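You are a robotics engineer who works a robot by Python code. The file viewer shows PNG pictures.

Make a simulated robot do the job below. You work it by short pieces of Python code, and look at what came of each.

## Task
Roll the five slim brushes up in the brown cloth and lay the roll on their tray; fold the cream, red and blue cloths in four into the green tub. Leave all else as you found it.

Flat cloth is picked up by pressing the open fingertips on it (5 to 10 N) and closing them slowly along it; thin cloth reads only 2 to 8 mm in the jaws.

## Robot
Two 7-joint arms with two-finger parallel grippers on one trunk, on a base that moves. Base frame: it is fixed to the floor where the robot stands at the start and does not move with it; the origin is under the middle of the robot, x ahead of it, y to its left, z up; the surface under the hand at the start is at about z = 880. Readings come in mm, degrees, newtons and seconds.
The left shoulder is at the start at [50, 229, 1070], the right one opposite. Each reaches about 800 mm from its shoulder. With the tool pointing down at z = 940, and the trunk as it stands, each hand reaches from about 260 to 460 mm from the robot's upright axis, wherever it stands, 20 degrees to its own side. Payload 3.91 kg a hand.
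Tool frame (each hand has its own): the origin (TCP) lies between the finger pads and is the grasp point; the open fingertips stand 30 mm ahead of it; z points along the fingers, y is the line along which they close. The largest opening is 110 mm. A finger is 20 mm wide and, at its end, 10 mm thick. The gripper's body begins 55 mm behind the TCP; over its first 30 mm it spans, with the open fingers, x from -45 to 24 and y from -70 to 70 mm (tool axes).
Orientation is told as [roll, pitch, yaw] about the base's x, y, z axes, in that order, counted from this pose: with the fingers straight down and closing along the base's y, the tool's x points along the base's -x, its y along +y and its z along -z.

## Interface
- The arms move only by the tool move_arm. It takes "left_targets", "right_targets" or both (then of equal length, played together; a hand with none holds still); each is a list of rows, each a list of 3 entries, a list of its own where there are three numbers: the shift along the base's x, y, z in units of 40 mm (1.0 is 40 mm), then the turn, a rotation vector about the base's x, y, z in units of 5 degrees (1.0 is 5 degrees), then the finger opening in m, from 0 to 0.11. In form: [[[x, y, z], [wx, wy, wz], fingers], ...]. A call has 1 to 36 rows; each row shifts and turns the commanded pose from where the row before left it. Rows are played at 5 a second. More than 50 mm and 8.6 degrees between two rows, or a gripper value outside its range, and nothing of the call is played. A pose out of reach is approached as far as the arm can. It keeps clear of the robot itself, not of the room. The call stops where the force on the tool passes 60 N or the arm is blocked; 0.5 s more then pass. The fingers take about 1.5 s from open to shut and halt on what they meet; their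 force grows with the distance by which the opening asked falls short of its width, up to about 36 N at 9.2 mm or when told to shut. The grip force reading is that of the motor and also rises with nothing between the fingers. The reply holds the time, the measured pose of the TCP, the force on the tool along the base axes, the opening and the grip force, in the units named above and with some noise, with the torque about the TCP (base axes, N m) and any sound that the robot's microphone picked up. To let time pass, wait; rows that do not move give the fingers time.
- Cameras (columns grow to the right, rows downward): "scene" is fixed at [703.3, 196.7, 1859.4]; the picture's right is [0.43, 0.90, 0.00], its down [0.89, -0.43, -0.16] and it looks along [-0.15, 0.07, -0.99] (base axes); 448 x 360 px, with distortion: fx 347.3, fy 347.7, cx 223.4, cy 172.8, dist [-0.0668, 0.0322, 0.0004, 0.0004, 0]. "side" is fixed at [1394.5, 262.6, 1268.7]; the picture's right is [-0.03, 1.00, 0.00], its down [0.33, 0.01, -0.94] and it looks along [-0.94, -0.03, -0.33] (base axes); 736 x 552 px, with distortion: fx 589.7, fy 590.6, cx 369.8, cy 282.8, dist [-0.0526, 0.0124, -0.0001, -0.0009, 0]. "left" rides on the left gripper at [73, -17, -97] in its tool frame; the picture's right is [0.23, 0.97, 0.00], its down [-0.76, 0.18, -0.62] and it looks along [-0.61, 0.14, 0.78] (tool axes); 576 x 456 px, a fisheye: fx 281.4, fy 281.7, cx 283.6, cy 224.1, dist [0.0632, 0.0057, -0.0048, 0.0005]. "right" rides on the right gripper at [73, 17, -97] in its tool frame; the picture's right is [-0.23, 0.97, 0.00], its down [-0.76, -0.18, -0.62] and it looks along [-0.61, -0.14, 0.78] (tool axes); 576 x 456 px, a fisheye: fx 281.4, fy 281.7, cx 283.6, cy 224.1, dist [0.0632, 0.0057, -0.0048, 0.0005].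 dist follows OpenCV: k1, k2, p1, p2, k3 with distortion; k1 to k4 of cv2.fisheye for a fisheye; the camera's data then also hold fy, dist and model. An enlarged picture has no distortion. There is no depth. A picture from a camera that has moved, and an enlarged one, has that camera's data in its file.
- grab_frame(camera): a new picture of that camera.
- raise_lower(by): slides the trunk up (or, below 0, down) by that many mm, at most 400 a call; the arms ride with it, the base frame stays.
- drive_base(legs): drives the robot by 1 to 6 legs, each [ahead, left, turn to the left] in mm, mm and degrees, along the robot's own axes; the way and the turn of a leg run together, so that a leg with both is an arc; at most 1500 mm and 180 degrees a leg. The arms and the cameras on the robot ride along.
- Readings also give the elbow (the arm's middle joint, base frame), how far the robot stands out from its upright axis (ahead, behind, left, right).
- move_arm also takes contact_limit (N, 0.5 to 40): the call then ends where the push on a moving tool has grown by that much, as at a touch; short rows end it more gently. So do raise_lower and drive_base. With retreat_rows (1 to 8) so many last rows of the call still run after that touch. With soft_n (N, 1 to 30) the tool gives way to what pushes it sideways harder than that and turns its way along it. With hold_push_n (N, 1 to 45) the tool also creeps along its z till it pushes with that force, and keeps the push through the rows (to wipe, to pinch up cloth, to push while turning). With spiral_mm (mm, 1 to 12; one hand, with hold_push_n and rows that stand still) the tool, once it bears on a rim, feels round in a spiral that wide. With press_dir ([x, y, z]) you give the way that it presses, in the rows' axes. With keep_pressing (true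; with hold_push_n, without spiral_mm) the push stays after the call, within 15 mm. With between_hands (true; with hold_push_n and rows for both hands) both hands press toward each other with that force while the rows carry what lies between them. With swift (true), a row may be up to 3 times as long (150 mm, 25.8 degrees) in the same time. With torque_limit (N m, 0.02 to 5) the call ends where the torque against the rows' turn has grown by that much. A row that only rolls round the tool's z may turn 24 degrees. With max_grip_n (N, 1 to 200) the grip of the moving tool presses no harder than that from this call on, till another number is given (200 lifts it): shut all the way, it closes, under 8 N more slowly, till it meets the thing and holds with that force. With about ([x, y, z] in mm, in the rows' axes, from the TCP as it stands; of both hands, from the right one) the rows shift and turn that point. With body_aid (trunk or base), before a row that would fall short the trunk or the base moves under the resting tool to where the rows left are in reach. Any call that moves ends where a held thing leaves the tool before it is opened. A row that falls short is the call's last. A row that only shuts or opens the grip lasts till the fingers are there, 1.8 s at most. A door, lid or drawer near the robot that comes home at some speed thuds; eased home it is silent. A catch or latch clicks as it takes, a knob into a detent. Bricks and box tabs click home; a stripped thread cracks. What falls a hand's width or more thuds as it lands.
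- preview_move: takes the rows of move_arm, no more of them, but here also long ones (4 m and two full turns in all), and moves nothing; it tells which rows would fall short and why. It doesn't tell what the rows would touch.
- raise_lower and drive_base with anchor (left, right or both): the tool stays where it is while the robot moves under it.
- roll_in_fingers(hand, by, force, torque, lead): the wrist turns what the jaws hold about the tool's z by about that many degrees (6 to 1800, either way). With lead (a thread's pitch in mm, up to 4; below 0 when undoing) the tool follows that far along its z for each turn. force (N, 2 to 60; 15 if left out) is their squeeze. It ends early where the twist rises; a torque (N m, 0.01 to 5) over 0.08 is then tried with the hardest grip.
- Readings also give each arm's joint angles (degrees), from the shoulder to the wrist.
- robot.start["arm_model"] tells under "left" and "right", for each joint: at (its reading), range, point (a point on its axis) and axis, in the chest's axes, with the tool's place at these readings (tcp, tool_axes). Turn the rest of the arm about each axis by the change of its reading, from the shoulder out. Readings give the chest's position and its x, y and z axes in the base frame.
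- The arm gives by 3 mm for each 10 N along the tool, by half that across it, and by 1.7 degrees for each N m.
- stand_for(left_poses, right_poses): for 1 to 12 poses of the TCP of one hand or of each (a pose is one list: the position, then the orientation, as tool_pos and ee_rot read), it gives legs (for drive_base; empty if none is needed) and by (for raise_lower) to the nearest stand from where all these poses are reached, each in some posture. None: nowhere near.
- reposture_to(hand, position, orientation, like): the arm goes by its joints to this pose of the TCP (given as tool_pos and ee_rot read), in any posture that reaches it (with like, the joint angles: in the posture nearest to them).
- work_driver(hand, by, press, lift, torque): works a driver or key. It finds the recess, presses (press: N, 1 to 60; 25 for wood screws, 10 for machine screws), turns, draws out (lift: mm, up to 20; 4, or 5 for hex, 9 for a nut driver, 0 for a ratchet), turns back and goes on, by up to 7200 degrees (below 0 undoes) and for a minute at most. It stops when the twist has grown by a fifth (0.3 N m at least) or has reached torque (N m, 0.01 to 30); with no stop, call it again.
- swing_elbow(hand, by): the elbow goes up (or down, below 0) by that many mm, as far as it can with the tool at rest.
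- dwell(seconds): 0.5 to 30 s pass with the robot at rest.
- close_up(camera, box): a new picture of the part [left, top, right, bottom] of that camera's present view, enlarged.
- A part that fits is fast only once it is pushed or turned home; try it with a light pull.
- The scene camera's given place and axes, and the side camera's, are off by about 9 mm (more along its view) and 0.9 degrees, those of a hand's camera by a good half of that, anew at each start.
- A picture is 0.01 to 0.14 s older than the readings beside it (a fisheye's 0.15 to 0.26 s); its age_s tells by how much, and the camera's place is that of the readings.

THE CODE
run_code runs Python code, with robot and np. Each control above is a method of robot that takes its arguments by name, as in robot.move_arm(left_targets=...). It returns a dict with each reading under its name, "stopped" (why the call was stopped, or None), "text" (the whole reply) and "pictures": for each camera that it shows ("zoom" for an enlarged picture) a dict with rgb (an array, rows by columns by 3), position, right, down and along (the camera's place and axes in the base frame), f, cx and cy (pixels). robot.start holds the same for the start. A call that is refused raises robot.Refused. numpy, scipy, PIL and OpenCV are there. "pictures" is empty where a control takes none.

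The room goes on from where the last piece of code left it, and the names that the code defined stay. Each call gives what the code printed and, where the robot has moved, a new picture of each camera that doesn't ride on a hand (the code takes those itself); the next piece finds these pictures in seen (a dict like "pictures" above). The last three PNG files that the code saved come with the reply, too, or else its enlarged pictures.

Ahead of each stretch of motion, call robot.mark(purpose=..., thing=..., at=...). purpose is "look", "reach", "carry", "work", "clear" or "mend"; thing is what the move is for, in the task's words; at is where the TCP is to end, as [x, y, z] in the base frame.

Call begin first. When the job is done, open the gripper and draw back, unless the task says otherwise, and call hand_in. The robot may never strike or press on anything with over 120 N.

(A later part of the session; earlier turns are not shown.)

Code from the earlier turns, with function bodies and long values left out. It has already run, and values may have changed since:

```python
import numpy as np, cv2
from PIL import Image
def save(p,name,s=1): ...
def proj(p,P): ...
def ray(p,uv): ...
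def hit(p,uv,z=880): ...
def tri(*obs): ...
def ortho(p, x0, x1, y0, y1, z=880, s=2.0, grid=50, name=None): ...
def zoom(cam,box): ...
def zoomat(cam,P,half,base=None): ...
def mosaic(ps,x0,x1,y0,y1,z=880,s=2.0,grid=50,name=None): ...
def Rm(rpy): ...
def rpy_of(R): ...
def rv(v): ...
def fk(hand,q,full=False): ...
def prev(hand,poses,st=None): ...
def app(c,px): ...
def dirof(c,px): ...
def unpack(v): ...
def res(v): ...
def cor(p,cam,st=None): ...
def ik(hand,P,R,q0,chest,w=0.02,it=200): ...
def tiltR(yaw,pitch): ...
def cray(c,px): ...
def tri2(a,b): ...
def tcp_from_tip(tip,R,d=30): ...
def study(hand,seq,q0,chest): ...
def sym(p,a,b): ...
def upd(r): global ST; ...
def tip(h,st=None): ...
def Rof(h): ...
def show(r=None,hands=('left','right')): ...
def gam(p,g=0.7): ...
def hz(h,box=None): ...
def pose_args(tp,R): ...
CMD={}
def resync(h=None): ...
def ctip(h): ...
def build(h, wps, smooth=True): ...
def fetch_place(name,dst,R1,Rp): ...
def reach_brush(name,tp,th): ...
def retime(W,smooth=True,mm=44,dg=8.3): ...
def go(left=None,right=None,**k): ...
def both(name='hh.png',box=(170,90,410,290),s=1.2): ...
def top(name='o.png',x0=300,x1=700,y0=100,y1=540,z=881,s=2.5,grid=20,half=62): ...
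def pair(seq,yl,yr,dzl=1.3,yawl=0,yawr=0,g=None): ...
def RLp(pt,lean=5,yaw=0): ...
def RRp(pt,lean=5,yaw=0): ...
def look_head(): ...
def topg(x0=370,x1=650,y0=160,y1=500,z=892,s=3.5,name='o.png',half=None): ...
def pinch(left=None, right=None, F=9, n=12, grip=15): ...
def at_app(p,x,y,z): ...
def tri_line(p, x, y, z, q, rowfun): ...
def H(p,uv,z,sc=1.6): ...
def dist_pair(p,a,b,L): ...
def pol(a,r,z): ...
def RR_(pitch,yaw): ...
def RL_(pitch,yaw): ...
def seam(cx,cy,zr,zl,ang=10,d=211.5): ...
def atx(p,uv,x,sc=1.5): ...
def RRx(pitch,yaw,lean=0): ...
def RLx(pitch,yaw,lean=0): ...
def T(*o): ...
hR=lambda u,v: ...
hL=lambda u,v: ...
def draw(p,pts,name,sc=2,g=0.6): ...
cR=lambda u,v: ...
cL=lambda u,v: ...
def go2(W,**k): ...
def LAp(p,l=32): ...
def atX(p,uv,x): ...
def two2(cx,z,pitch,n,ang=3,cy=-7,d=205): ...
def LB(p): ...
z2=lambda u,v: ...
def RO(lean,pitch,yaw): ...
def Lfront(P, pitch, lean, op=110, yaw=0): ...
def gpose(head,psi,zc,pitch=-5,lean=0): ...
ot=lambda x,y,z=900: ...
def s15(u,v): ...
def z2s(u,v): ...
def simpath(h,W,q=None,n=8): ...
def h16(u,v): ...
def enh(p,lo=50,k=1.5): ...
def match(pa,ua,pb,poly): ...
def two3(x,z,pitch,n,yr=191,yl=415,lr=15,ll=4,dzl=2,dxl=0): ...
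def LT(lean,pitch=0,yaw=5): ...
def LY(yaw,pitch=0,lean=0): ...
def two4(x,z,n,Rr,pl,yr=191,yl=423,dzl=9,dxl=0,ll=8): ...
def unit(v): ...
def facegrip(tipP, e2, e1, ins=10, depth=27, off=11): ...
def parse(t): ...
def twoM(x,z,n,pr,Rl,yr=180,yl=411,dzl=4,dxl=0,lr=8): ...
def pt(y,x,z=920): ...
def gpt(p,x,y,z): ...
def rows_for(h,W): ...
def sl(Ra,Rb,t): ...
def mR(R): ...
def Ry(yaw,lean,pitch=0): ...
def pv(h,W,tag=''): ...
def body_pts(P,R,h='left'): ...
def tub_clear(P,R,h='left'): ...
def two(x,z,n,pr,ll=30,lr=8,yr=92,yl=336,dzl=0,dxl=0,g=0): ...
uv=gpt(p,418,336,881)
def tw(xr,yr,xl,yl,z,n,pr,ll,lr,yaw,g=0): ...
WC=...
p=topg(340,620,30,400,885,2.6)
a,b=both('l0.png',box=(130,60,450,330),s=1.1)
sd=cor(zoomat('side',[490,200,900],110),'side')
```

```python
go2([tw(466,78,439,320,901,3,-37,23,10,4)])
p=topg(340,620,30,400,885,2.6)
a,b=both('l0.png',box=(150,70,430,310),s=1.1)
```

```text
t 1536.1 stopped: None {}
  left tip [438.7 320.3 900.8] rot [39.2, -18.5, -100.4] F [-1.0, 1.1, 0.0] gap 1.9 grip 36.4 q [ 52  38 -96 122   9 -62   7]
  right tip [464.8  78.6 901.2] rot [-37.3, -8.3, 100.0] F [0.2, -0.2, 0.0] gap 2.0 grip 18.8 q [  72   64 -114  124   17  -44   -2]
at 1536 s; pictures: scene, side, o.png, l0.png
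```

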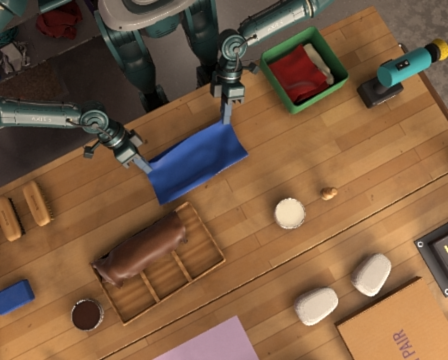

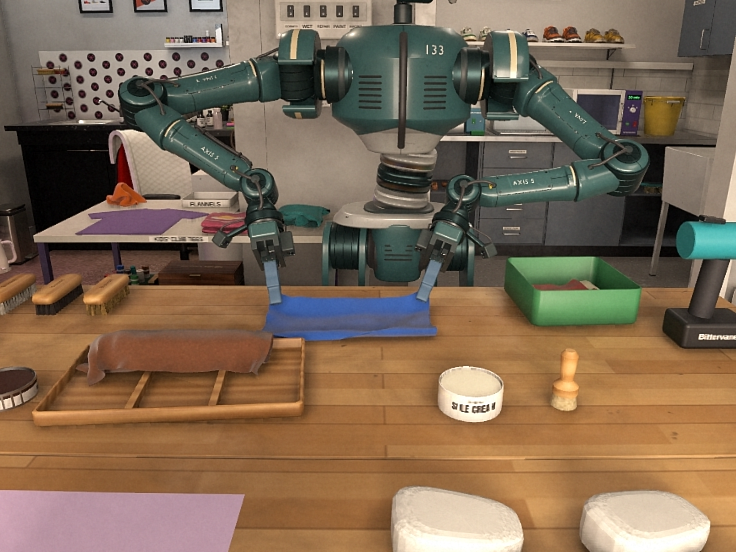

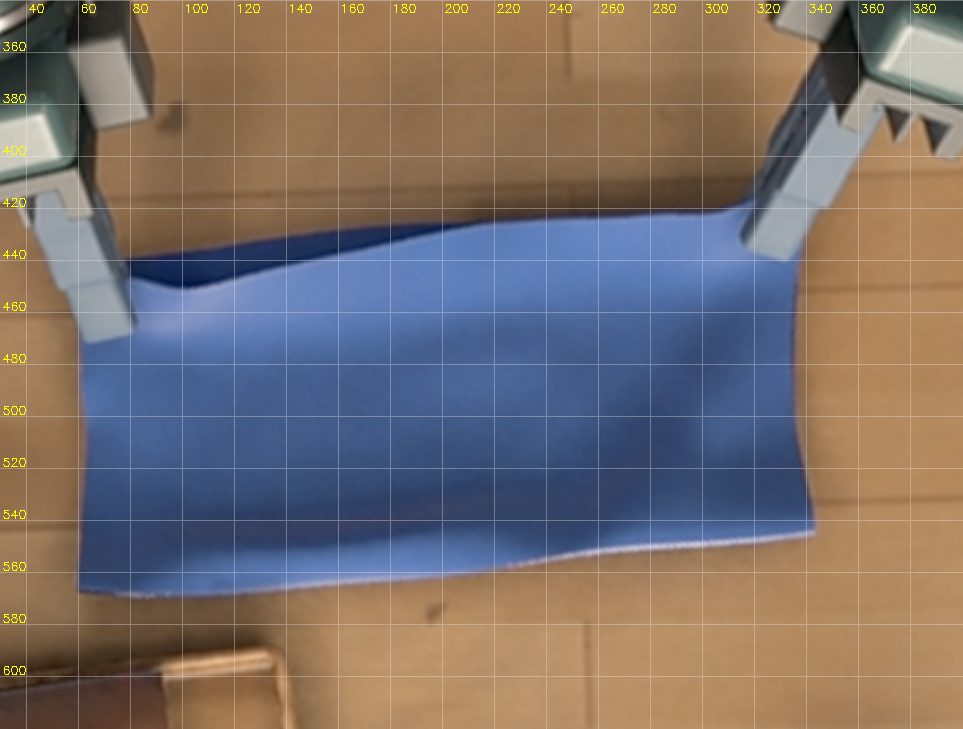

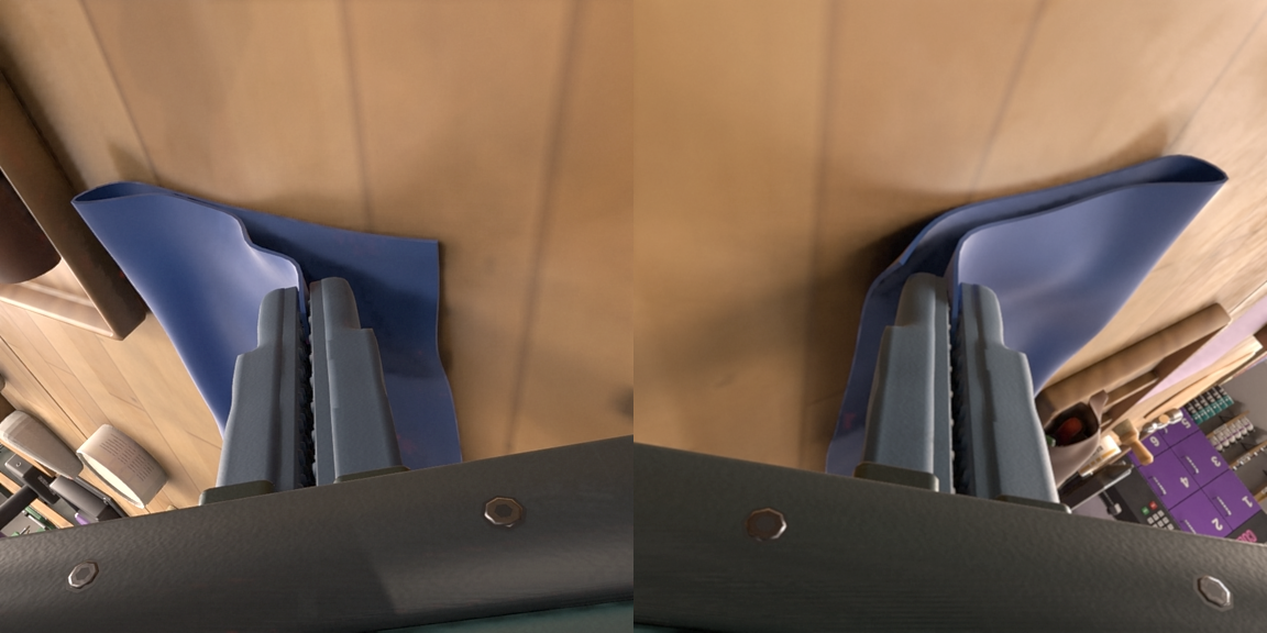

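```python
robot.mark(purpose='clear',thing='blue cloth',at=[430,-10,1060])
go(left=[(None,None,14,2)],right=[(None,None,14,2)],smooth=False,check=False)
WR=[([433,76,907],RRx(-35,4,10),14,3),([428,60,960],RRx(-24,3,10),20,3),([450,-10,1040],RRx(-10,0,10),30,5)]
WL=[([407,326,909],RLx(-35,4,21),14,3),([425,330,975],RLx(-20,18,12),30,4),([490,270,1000],RR_(-7,-35),55,6),([540,205,985],RR_(-6,4),80,6)]
print([tub_clear(w[0],w[1]) for w in WL])
simpath('left',[(w[0],w[1]) for w in WL]); simpath('right',[(w[0],w[1]) for w in WR])
go(left=WL[:2],right=WR[:2])
p=topg(340,620,30,400,885,2.6)
```

```text
t 1538.2 stopped: None {}
  left tip [438.7 320.4 900.8] rot [39.1, -18.5, -100.4] F [-0.9, 1.5, 0.0] gap 14.1 grip 0.0 q [ 52  38 -96 122  10 -62   7]
  right tip [464.9  78.6 901.2] rot [-37.3, -8.2, 100.0] F [0.2, -0.4, -0.1] gap 13.9 grip 0.1 q [  73   64 -114  124   17  -44   -2]
[(np.float64(36.1), np.float64(925.1)), (np.float64(115.0), np.float64(1023.4)), (np.float64(202.2), np.float64(1081.2)), (np.float64(255.7), np.float64(1066.8))]
[407 326 909] [ 29.  37. -73. 128.   8. -73. -11.] 0.0 0.0 elbow [ 217.  688. 1048.]
[425 330 975] [ 70.  29. -91. 125.  47. -88.  21.] 0.0 0.0 elbow [ 350.  651. 1178.]
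[ 490  270 1000] [ 85.  14. -94.  93.  80. -80.  44.] 0.0 0.0 elbow [ 390.  575. 1244.]
[540 205 985] [ 83.  -4. -92.  64.  78. -83.  74.] 0.0 0.0 elbow [ 391.  475. 1231.]
[433  76 907] [ 32.  68. -69. 130.  23. -53. -22.] 0.0 0.0 elbow [ 163. -221. 1161.]
[428  60 960] [ 39.  71. -61. 132.  51. -65. -33.] 0.0 0.0 elbow [ 170. -227. 1186.]
[ 450  -10 1040] [ 63.  75. -63. 119.  85. -80. -49.] 0.0 0.0 elbow [ 178. -235. 1235.]
t 1540.1 stopped: None {}
  left tip [424.  331.  975.4] rot [20.5, -11.5, -76.2] F [-0.8, 1.2, 0.1] gap 30.3 grip 0.0 q [ 61  29 -82 125  43 -93  16]
  right tip [426.8  60.  959.9] rot [-24.2, -9.2, 97.1] F [-0.1, -0.4, -0.3] gap 18.4 grip 0.0 q [  89   71 -116  132   52  -52  -21]
at 1540 s; pictures: scene, side, o.png
```

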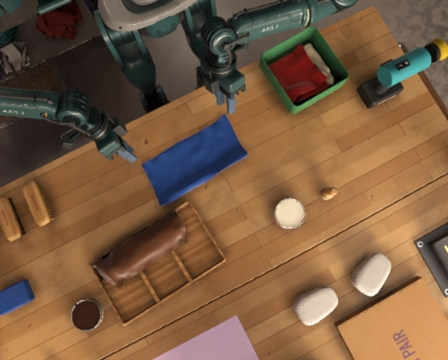

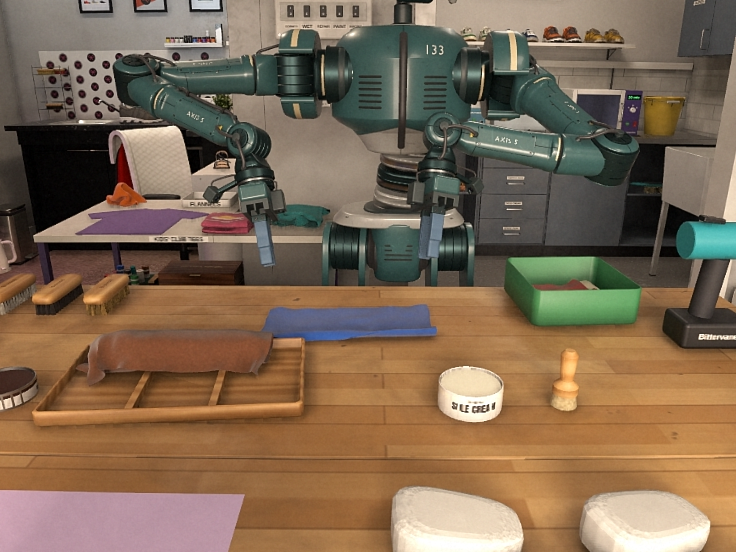

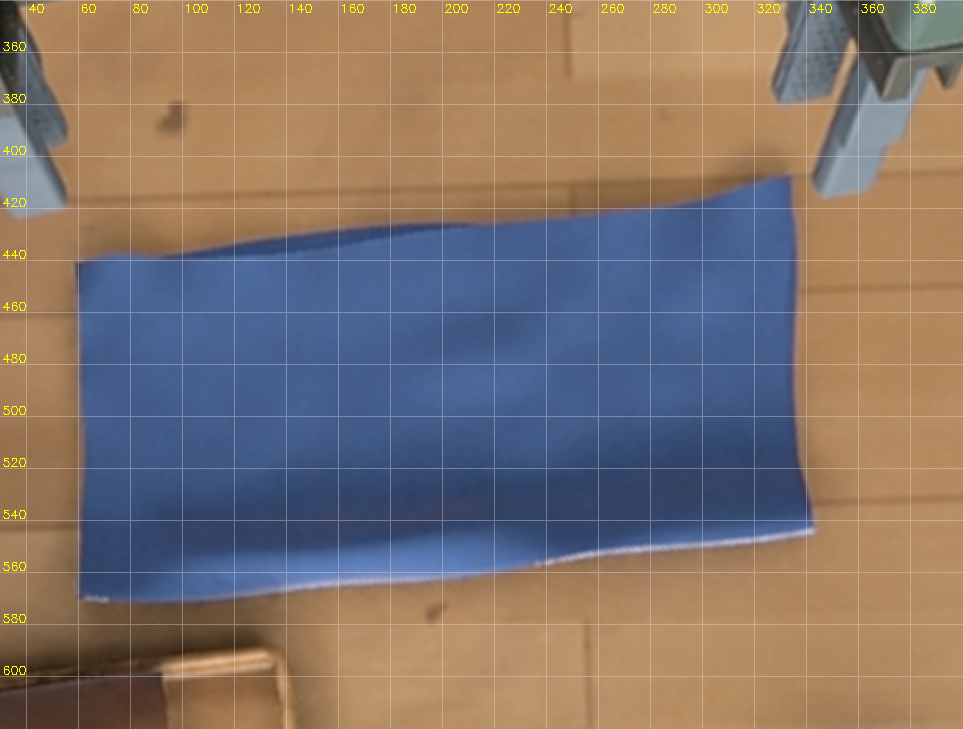

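```python
Rp=RR_(-5,6)
robot.mark(purpose='reach',thing='blue cloth',at=[549,205,920])
go(left=[([490,272,990],RR_(-7,-34),55,6),([546,208,950],RR_(-5,2),84,6),([551,205,912],Rp,84,3)],right=[([445,-30,1040],RRx(-10,0,10),30,8)])
a=hz('left',(130,60,450,330)); Image.fromarray(gam(a,0.8)).resize((int(a['rgb'].shape[1]*1.6),int(a['rgb'].shape[0]*1.6)),Image.LANCZOS).save('l0.png')
sd=cor(zoomat('side',[540,200,900],100),'side'); save(sd,'z1.png',1.5)
```

```text
t 1543.6 stopped: None {}
  left tip [550.5 205.6 911.5] rot [0.1, -5.0, 6.2] F [-0.7, 1.3, 0.5] gap 84.2 grip 0.0 q [ 61 -10 -68  54  47 -90  63]
  right tip [ 443.6  -29.7 1039.4] rot [-10.0, -10.2, 91.8] F [0.0, -0.2, -0.1] gap 30.3 grip 0.0 q [ 102   79 -107  119   92  -70  -52]
at 1544 s; pictures: scene, side, l0.png, z1.png
```

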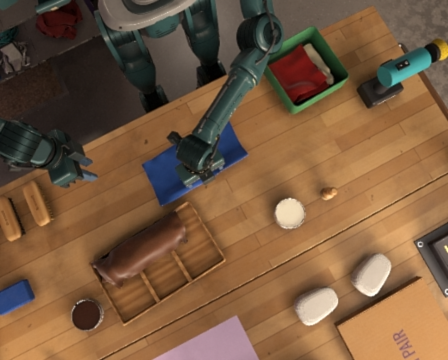

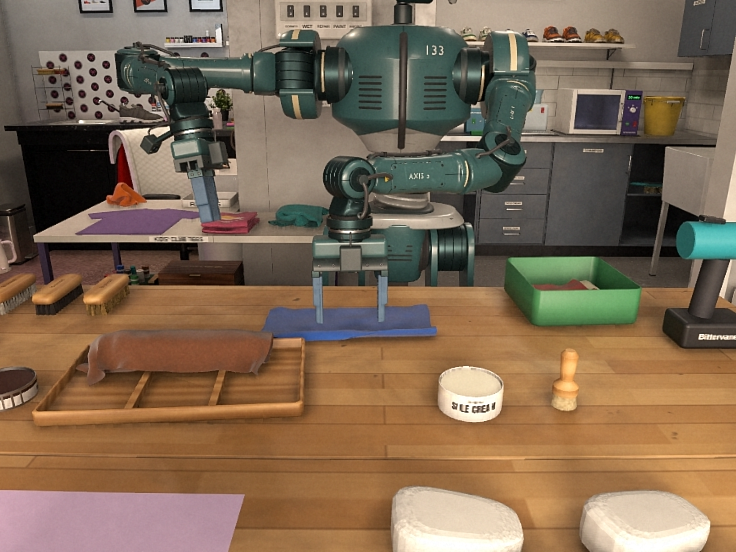

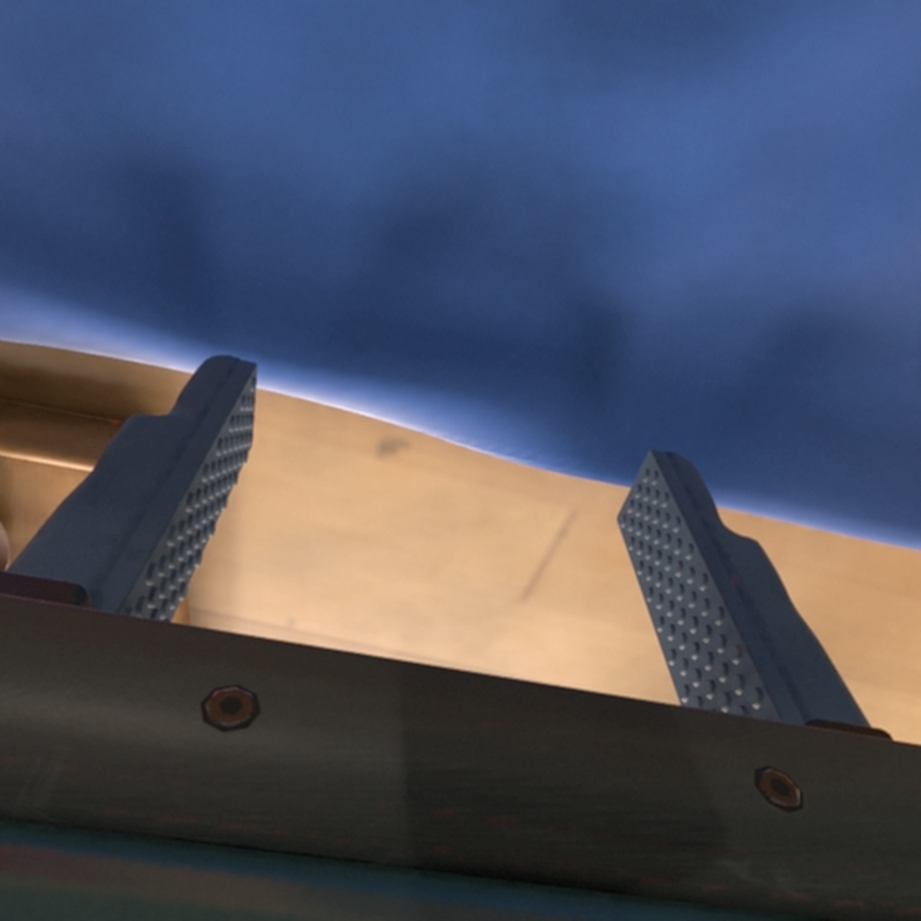

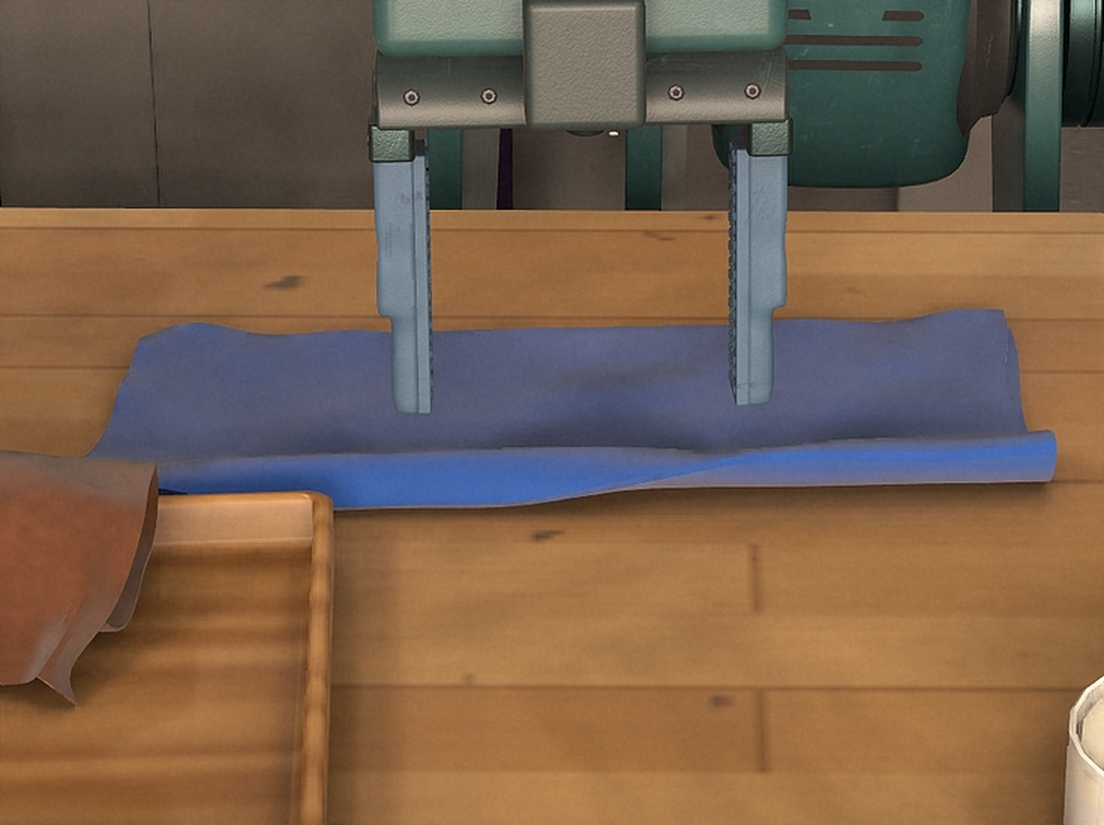

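```python
robot.mark(purpose='work',thing='blue cloth',at=[548,205,912])
go(left=[([550.5,205,890],Rp,84,2)])
go(left=[(None,None,84,3),(None,None,0,8)],smooth=False,check=False,hold_push_n=7,press_dir=[0,0,-1])
resync('left'); CMD['left'][2]=0
a=hz('left'); Image.fromarray(gam(a,0.8)).resize((921,729),Image.LANCZOS).save('l0.png')
sd=cor(zoomat('side',[540,200,900],100),'side'); save(sd,'z1.png',1.5)
p=topg(340,620,30,400,885,2.6)
```

```text
t 1544.4 stopped: None {}
  left tip [550.8 205.6 889.7] rot [0.0, -5.0, 6.2] F [-0.8, 1.3, 0.5] gap 84.2 grip 0.0 q [ 60 -10 -69  51  46 -87  62]
t 1557.9 stopped: None {}
  left tip [550.5 204.7 884.2] rot [-0.3, -5.5, 6.1] F [-0.7, 0.9, 7.1] gap 4.1 grip 11.4 q [ 59 -10 -69  51  45 -86  62]
at 1558 s; pictures: scene, side, l0.png, z1.png, o.png
```

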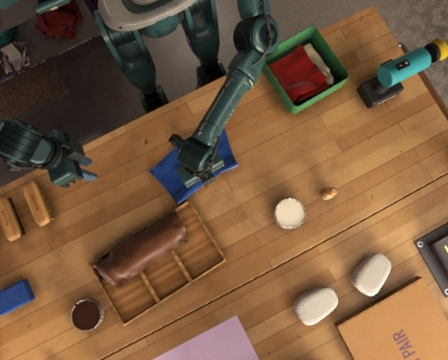

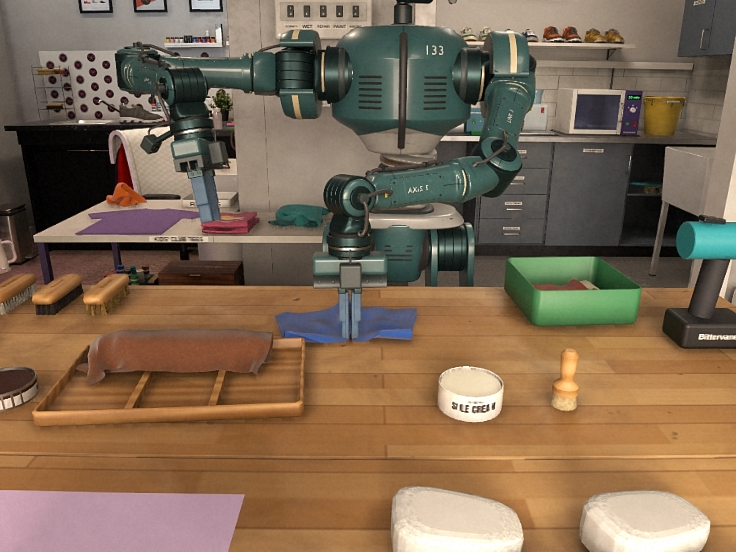

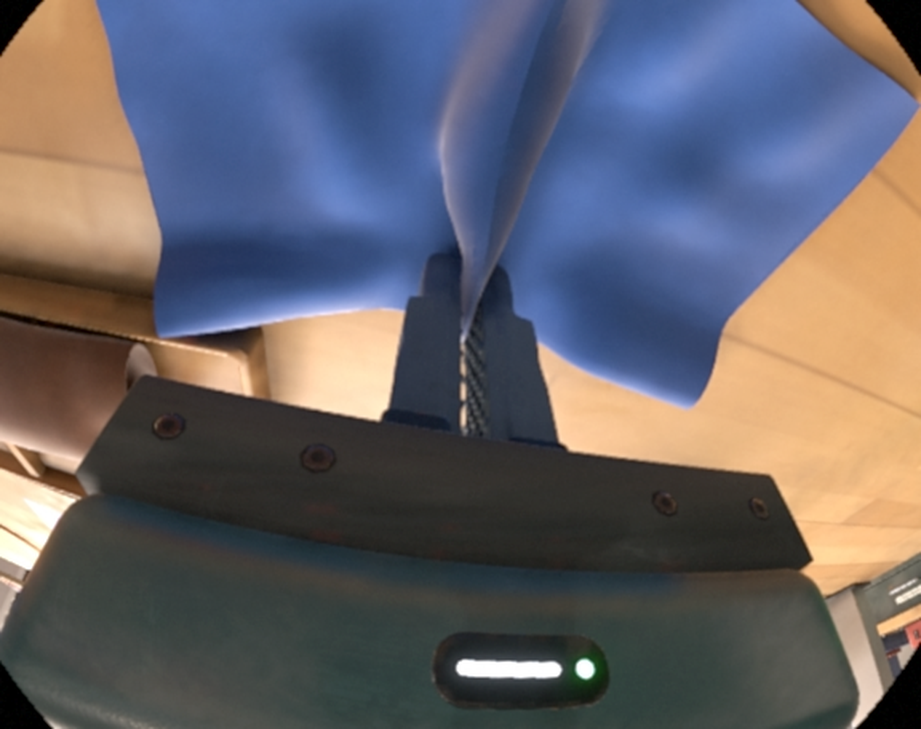

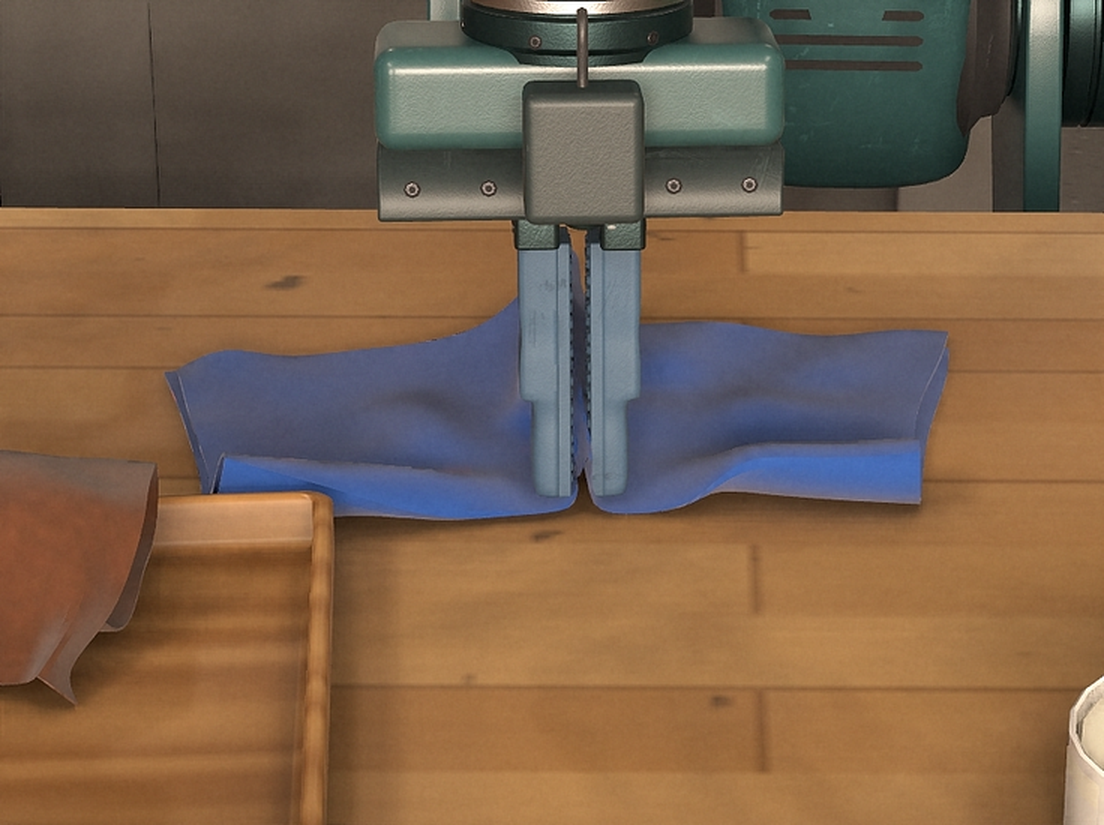

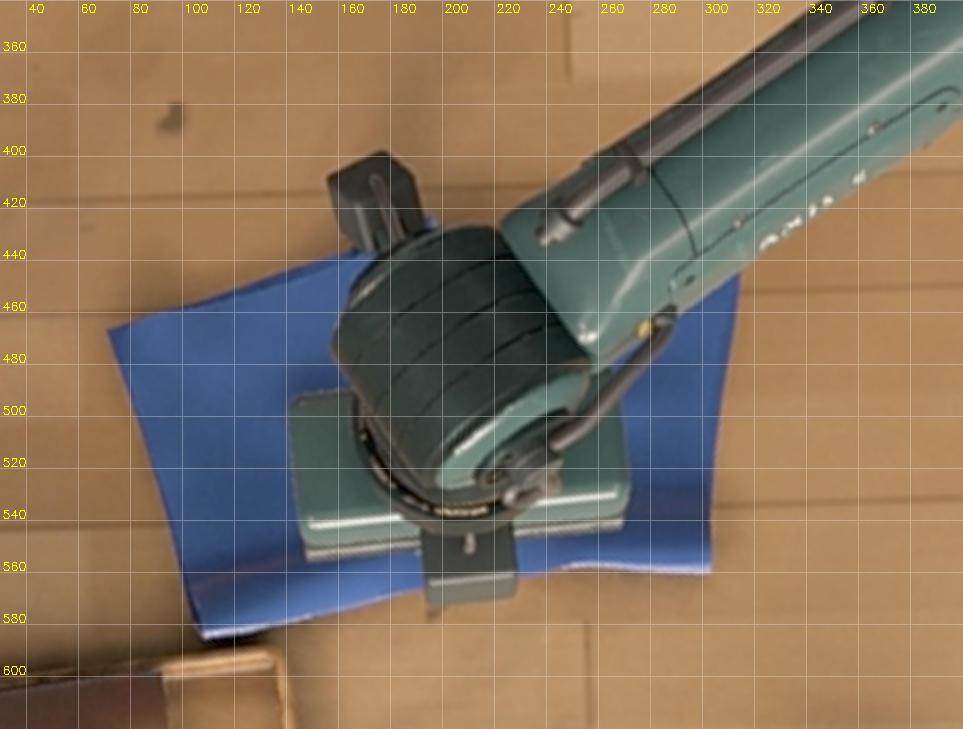

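```python
robot.mark(purpose='work',thing='blue cloth',at=[495,199,919])
go(left=[([550.5,205,891],Rp,0,1),(None,None,36,3)],smooth=False,check=False)
go(left=[([497,199.3,890],Rp,38,4)])
a=hz('left'); Image.fromarray(gam(a,0.8)).resize((921,729),Image.LANCZOS).save('l0.png')
sd=cor(zoomat('side',[520,200,900],100),'side'); save(sd,'z1.png',1.5)
p=topg(340,620,30,400,885,2.6)
```

```text
t 1564.0 stopped: None {}
  left tip [549.9 205.8 887.7] rot [0.2, -4.7, 6.0] F [-0.8, 1.6, 0.0] gap 36.2 grip 0.1 q [ 59 -11 -69  50  46 -87  62]
t 1565.3 stopped: None {}
  left tip [496.7 200.3 886.3] rot [0.2, -4.8, 6.1] F [-0.4, 1.8, 0.4] gap 36.2 grip 0.0 q [ 54  -6 -70  66  43 -93  71]
at 1565 s; pictures: scene, side, l0.png, z1.png, o.png
```

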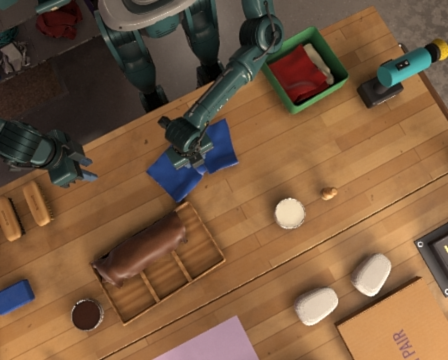

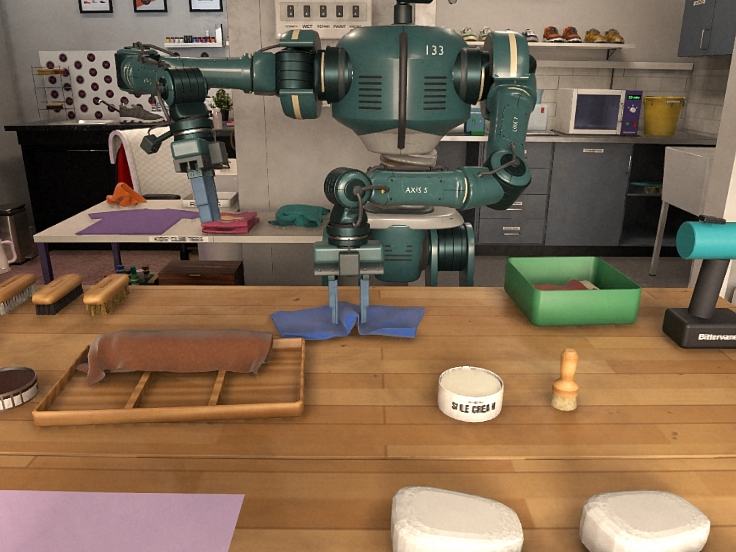

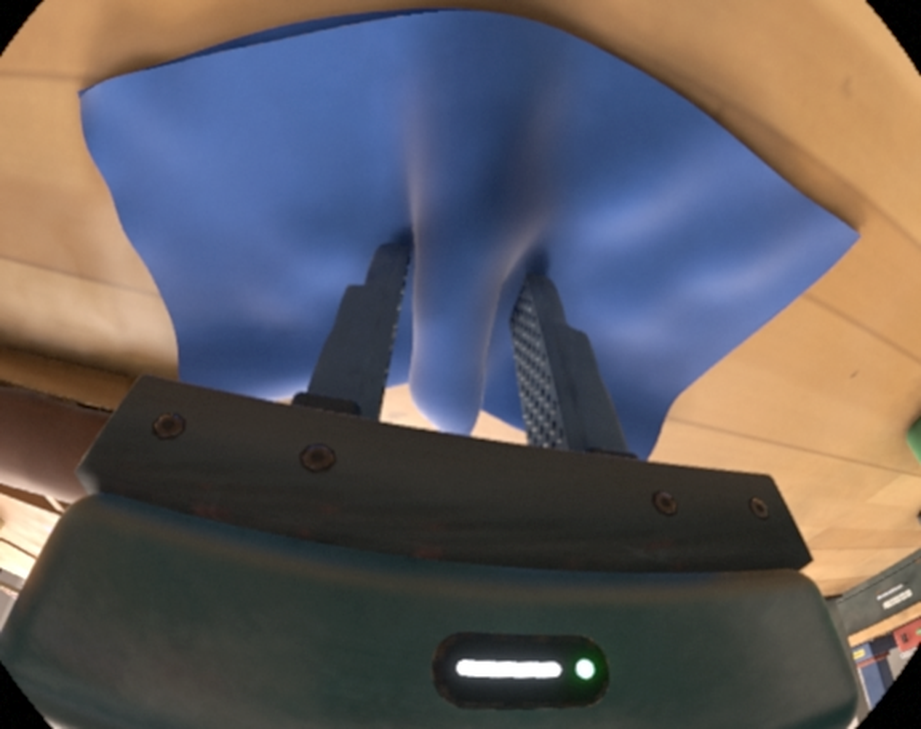

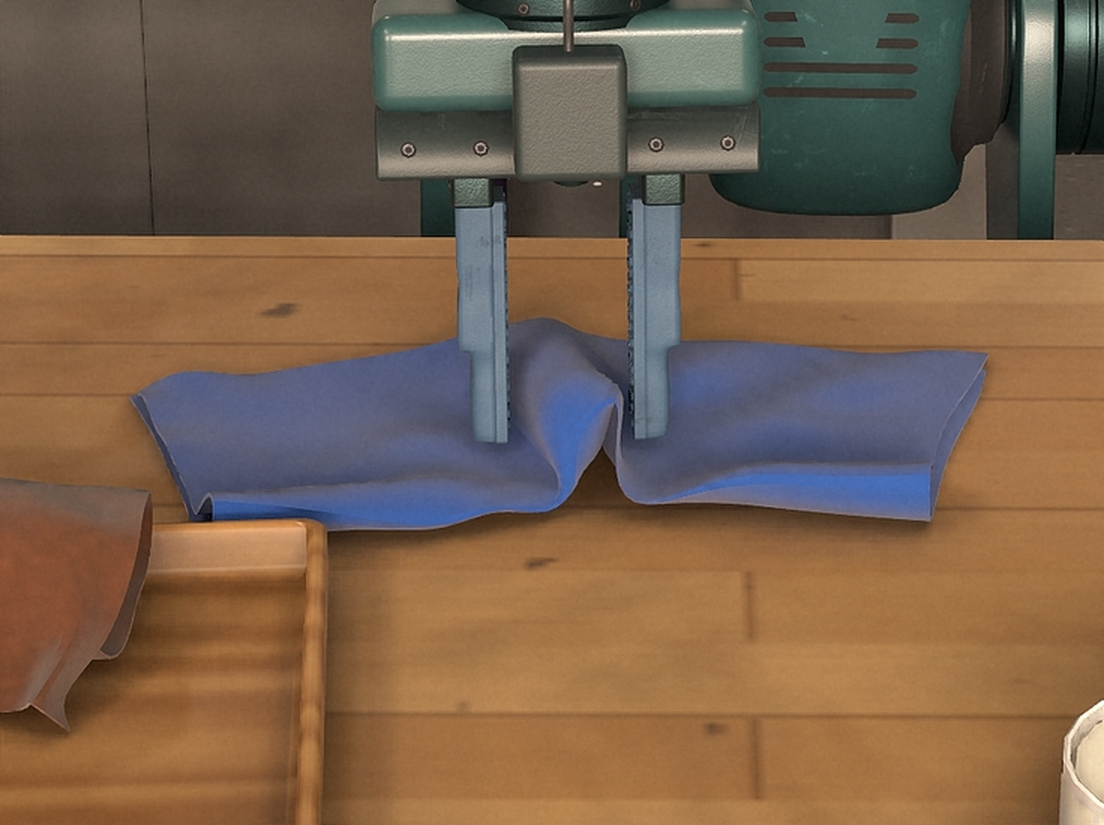

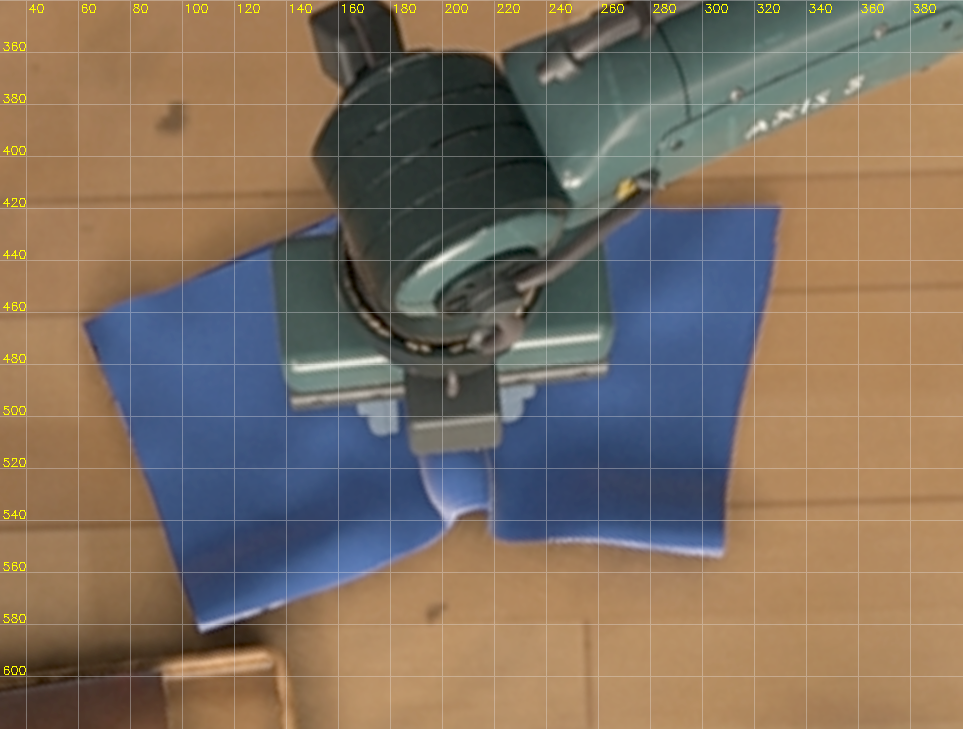

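```python
Rp=RR_(-5,9)
go(left=[([491,198.6,889.5],Rp,30,2),(None,None,0,5)],smooth=False,check=False)
a=hz('left'); Image.fromarray(gam(a,0.8)).resize((921,729),Image.LANCZOS).save('l0.png')
sd=cor(zoomat('side',[520,200,900],100),'side'); save(sd,'z1.png',1.5)
p=topg(340,620,30,400,885,2.6)
```

```text
t 1577.6 stopped: None {}
  left tip [490.9 199.2 886.8] rot [0.2, -4.8, 9.2] F [-0.6, 2.2, 2.8] gap 3.4 grip 36.6 q [ 53  -7 -70  68  42 -94  74]
at 1578 s; pictures: scene, side, l0.png, z1.png, o.png
```

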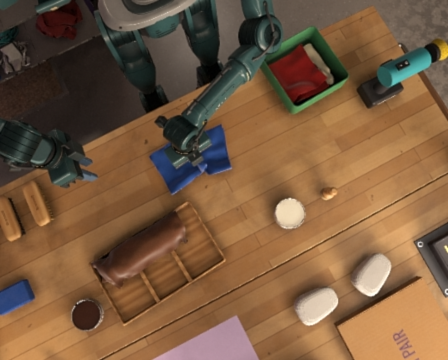

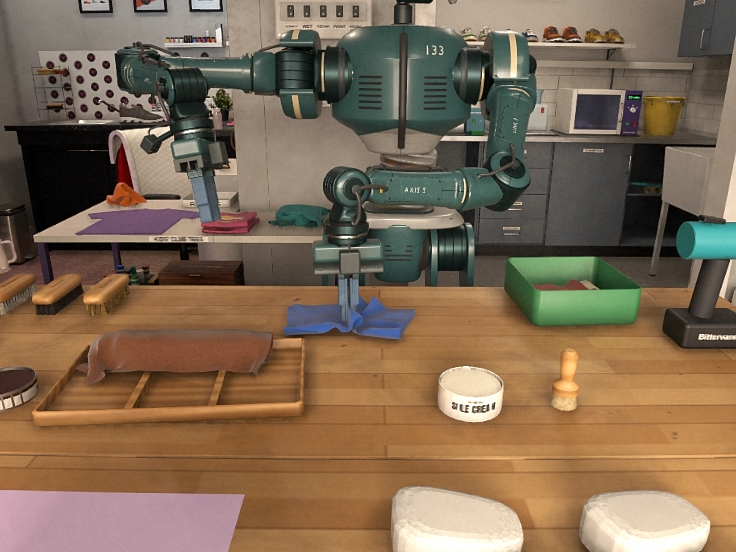

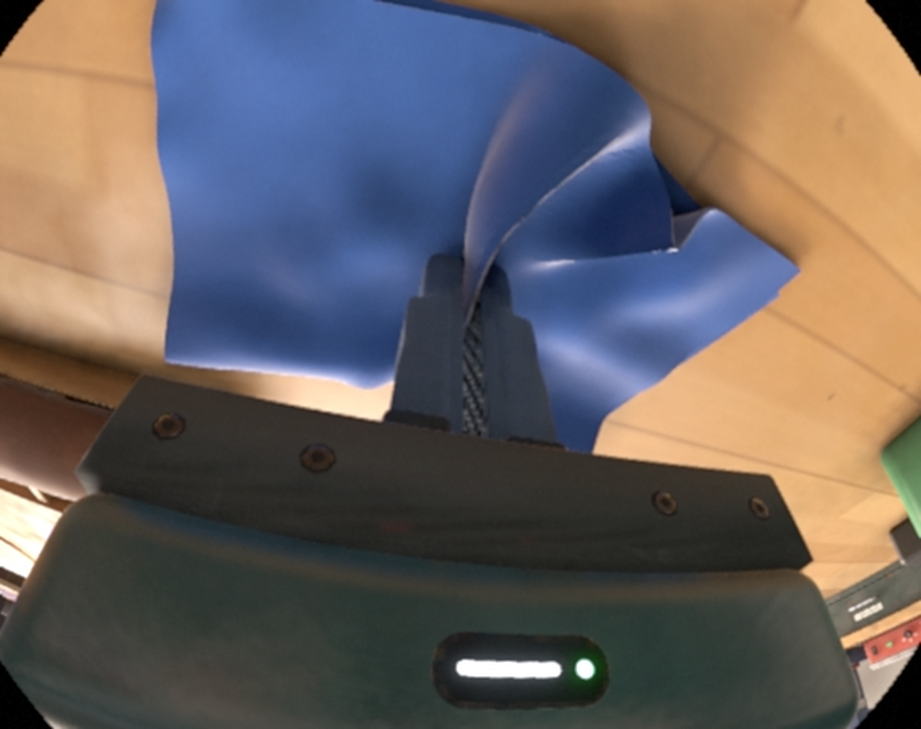

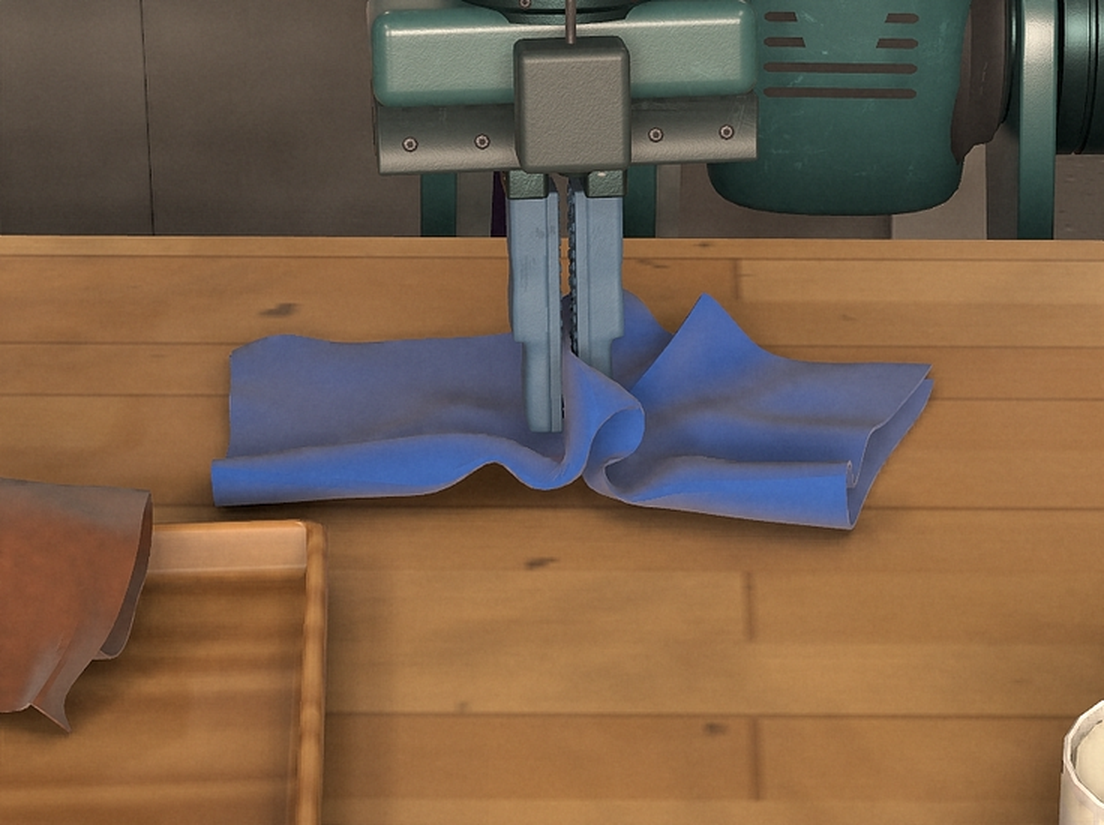

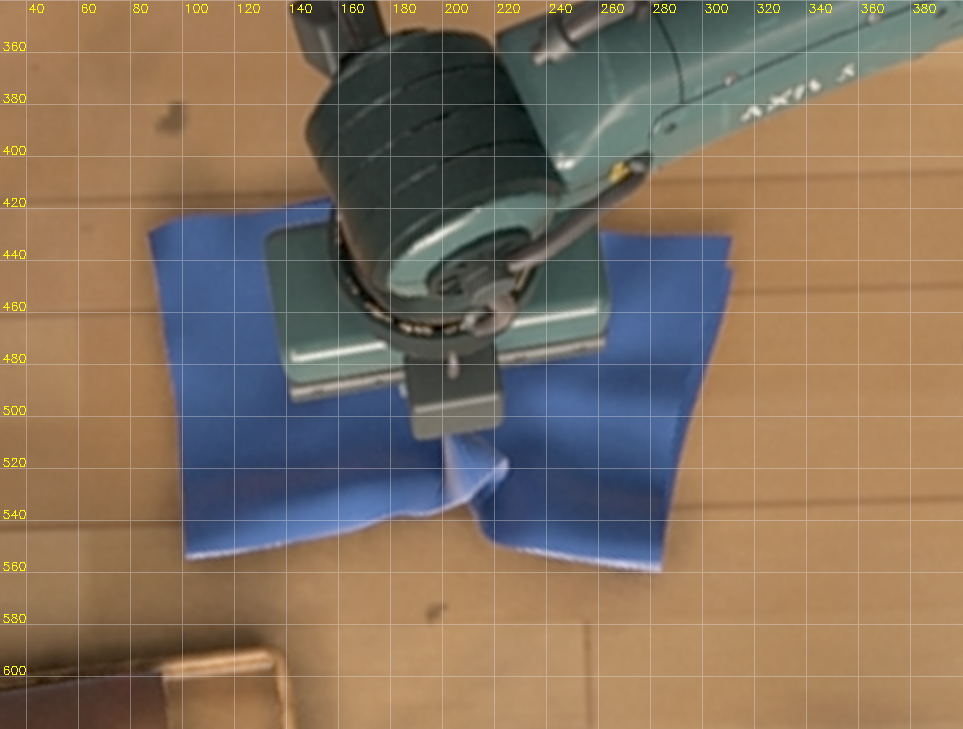

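```python
robot.mark(purpose='carry',thing='blue cloth',at=[470,300,1085])
go(left=[([490,199,960],RR_(-7,9),0,4),([484,215,1030],RR_(-9,8),0,4),([465,300,1062],RR_(-9,5),0,5)])
upd(robot.dwell(seconds=1))
a=hz('left'); Image.fromarray(gam(a,0.8)).resize((921,729),Image.LANCZOS).save('l0.png')
sd=cor(zoomat('side',[465,300,1000],75),'side'); save(sd,'z1.png',1.5)
b=hz('right'); Image.fromarray(gam(b,0.8)).resize((921,729),Image.LANCZOS).save('o.png')
```

```text
t 1580.7 stopped: None {}
  left tip [ 463.9  300.7 1058.4] rot [0.2, -8.6, 5.1] F [-0.4, 1.5, 0.0] gap 3.4 grip 36.2 q [ 82  18 -80 104  75 -99  89]
at 1582 s; pictures: scene, side, l0.png, z1.png, o.png
```

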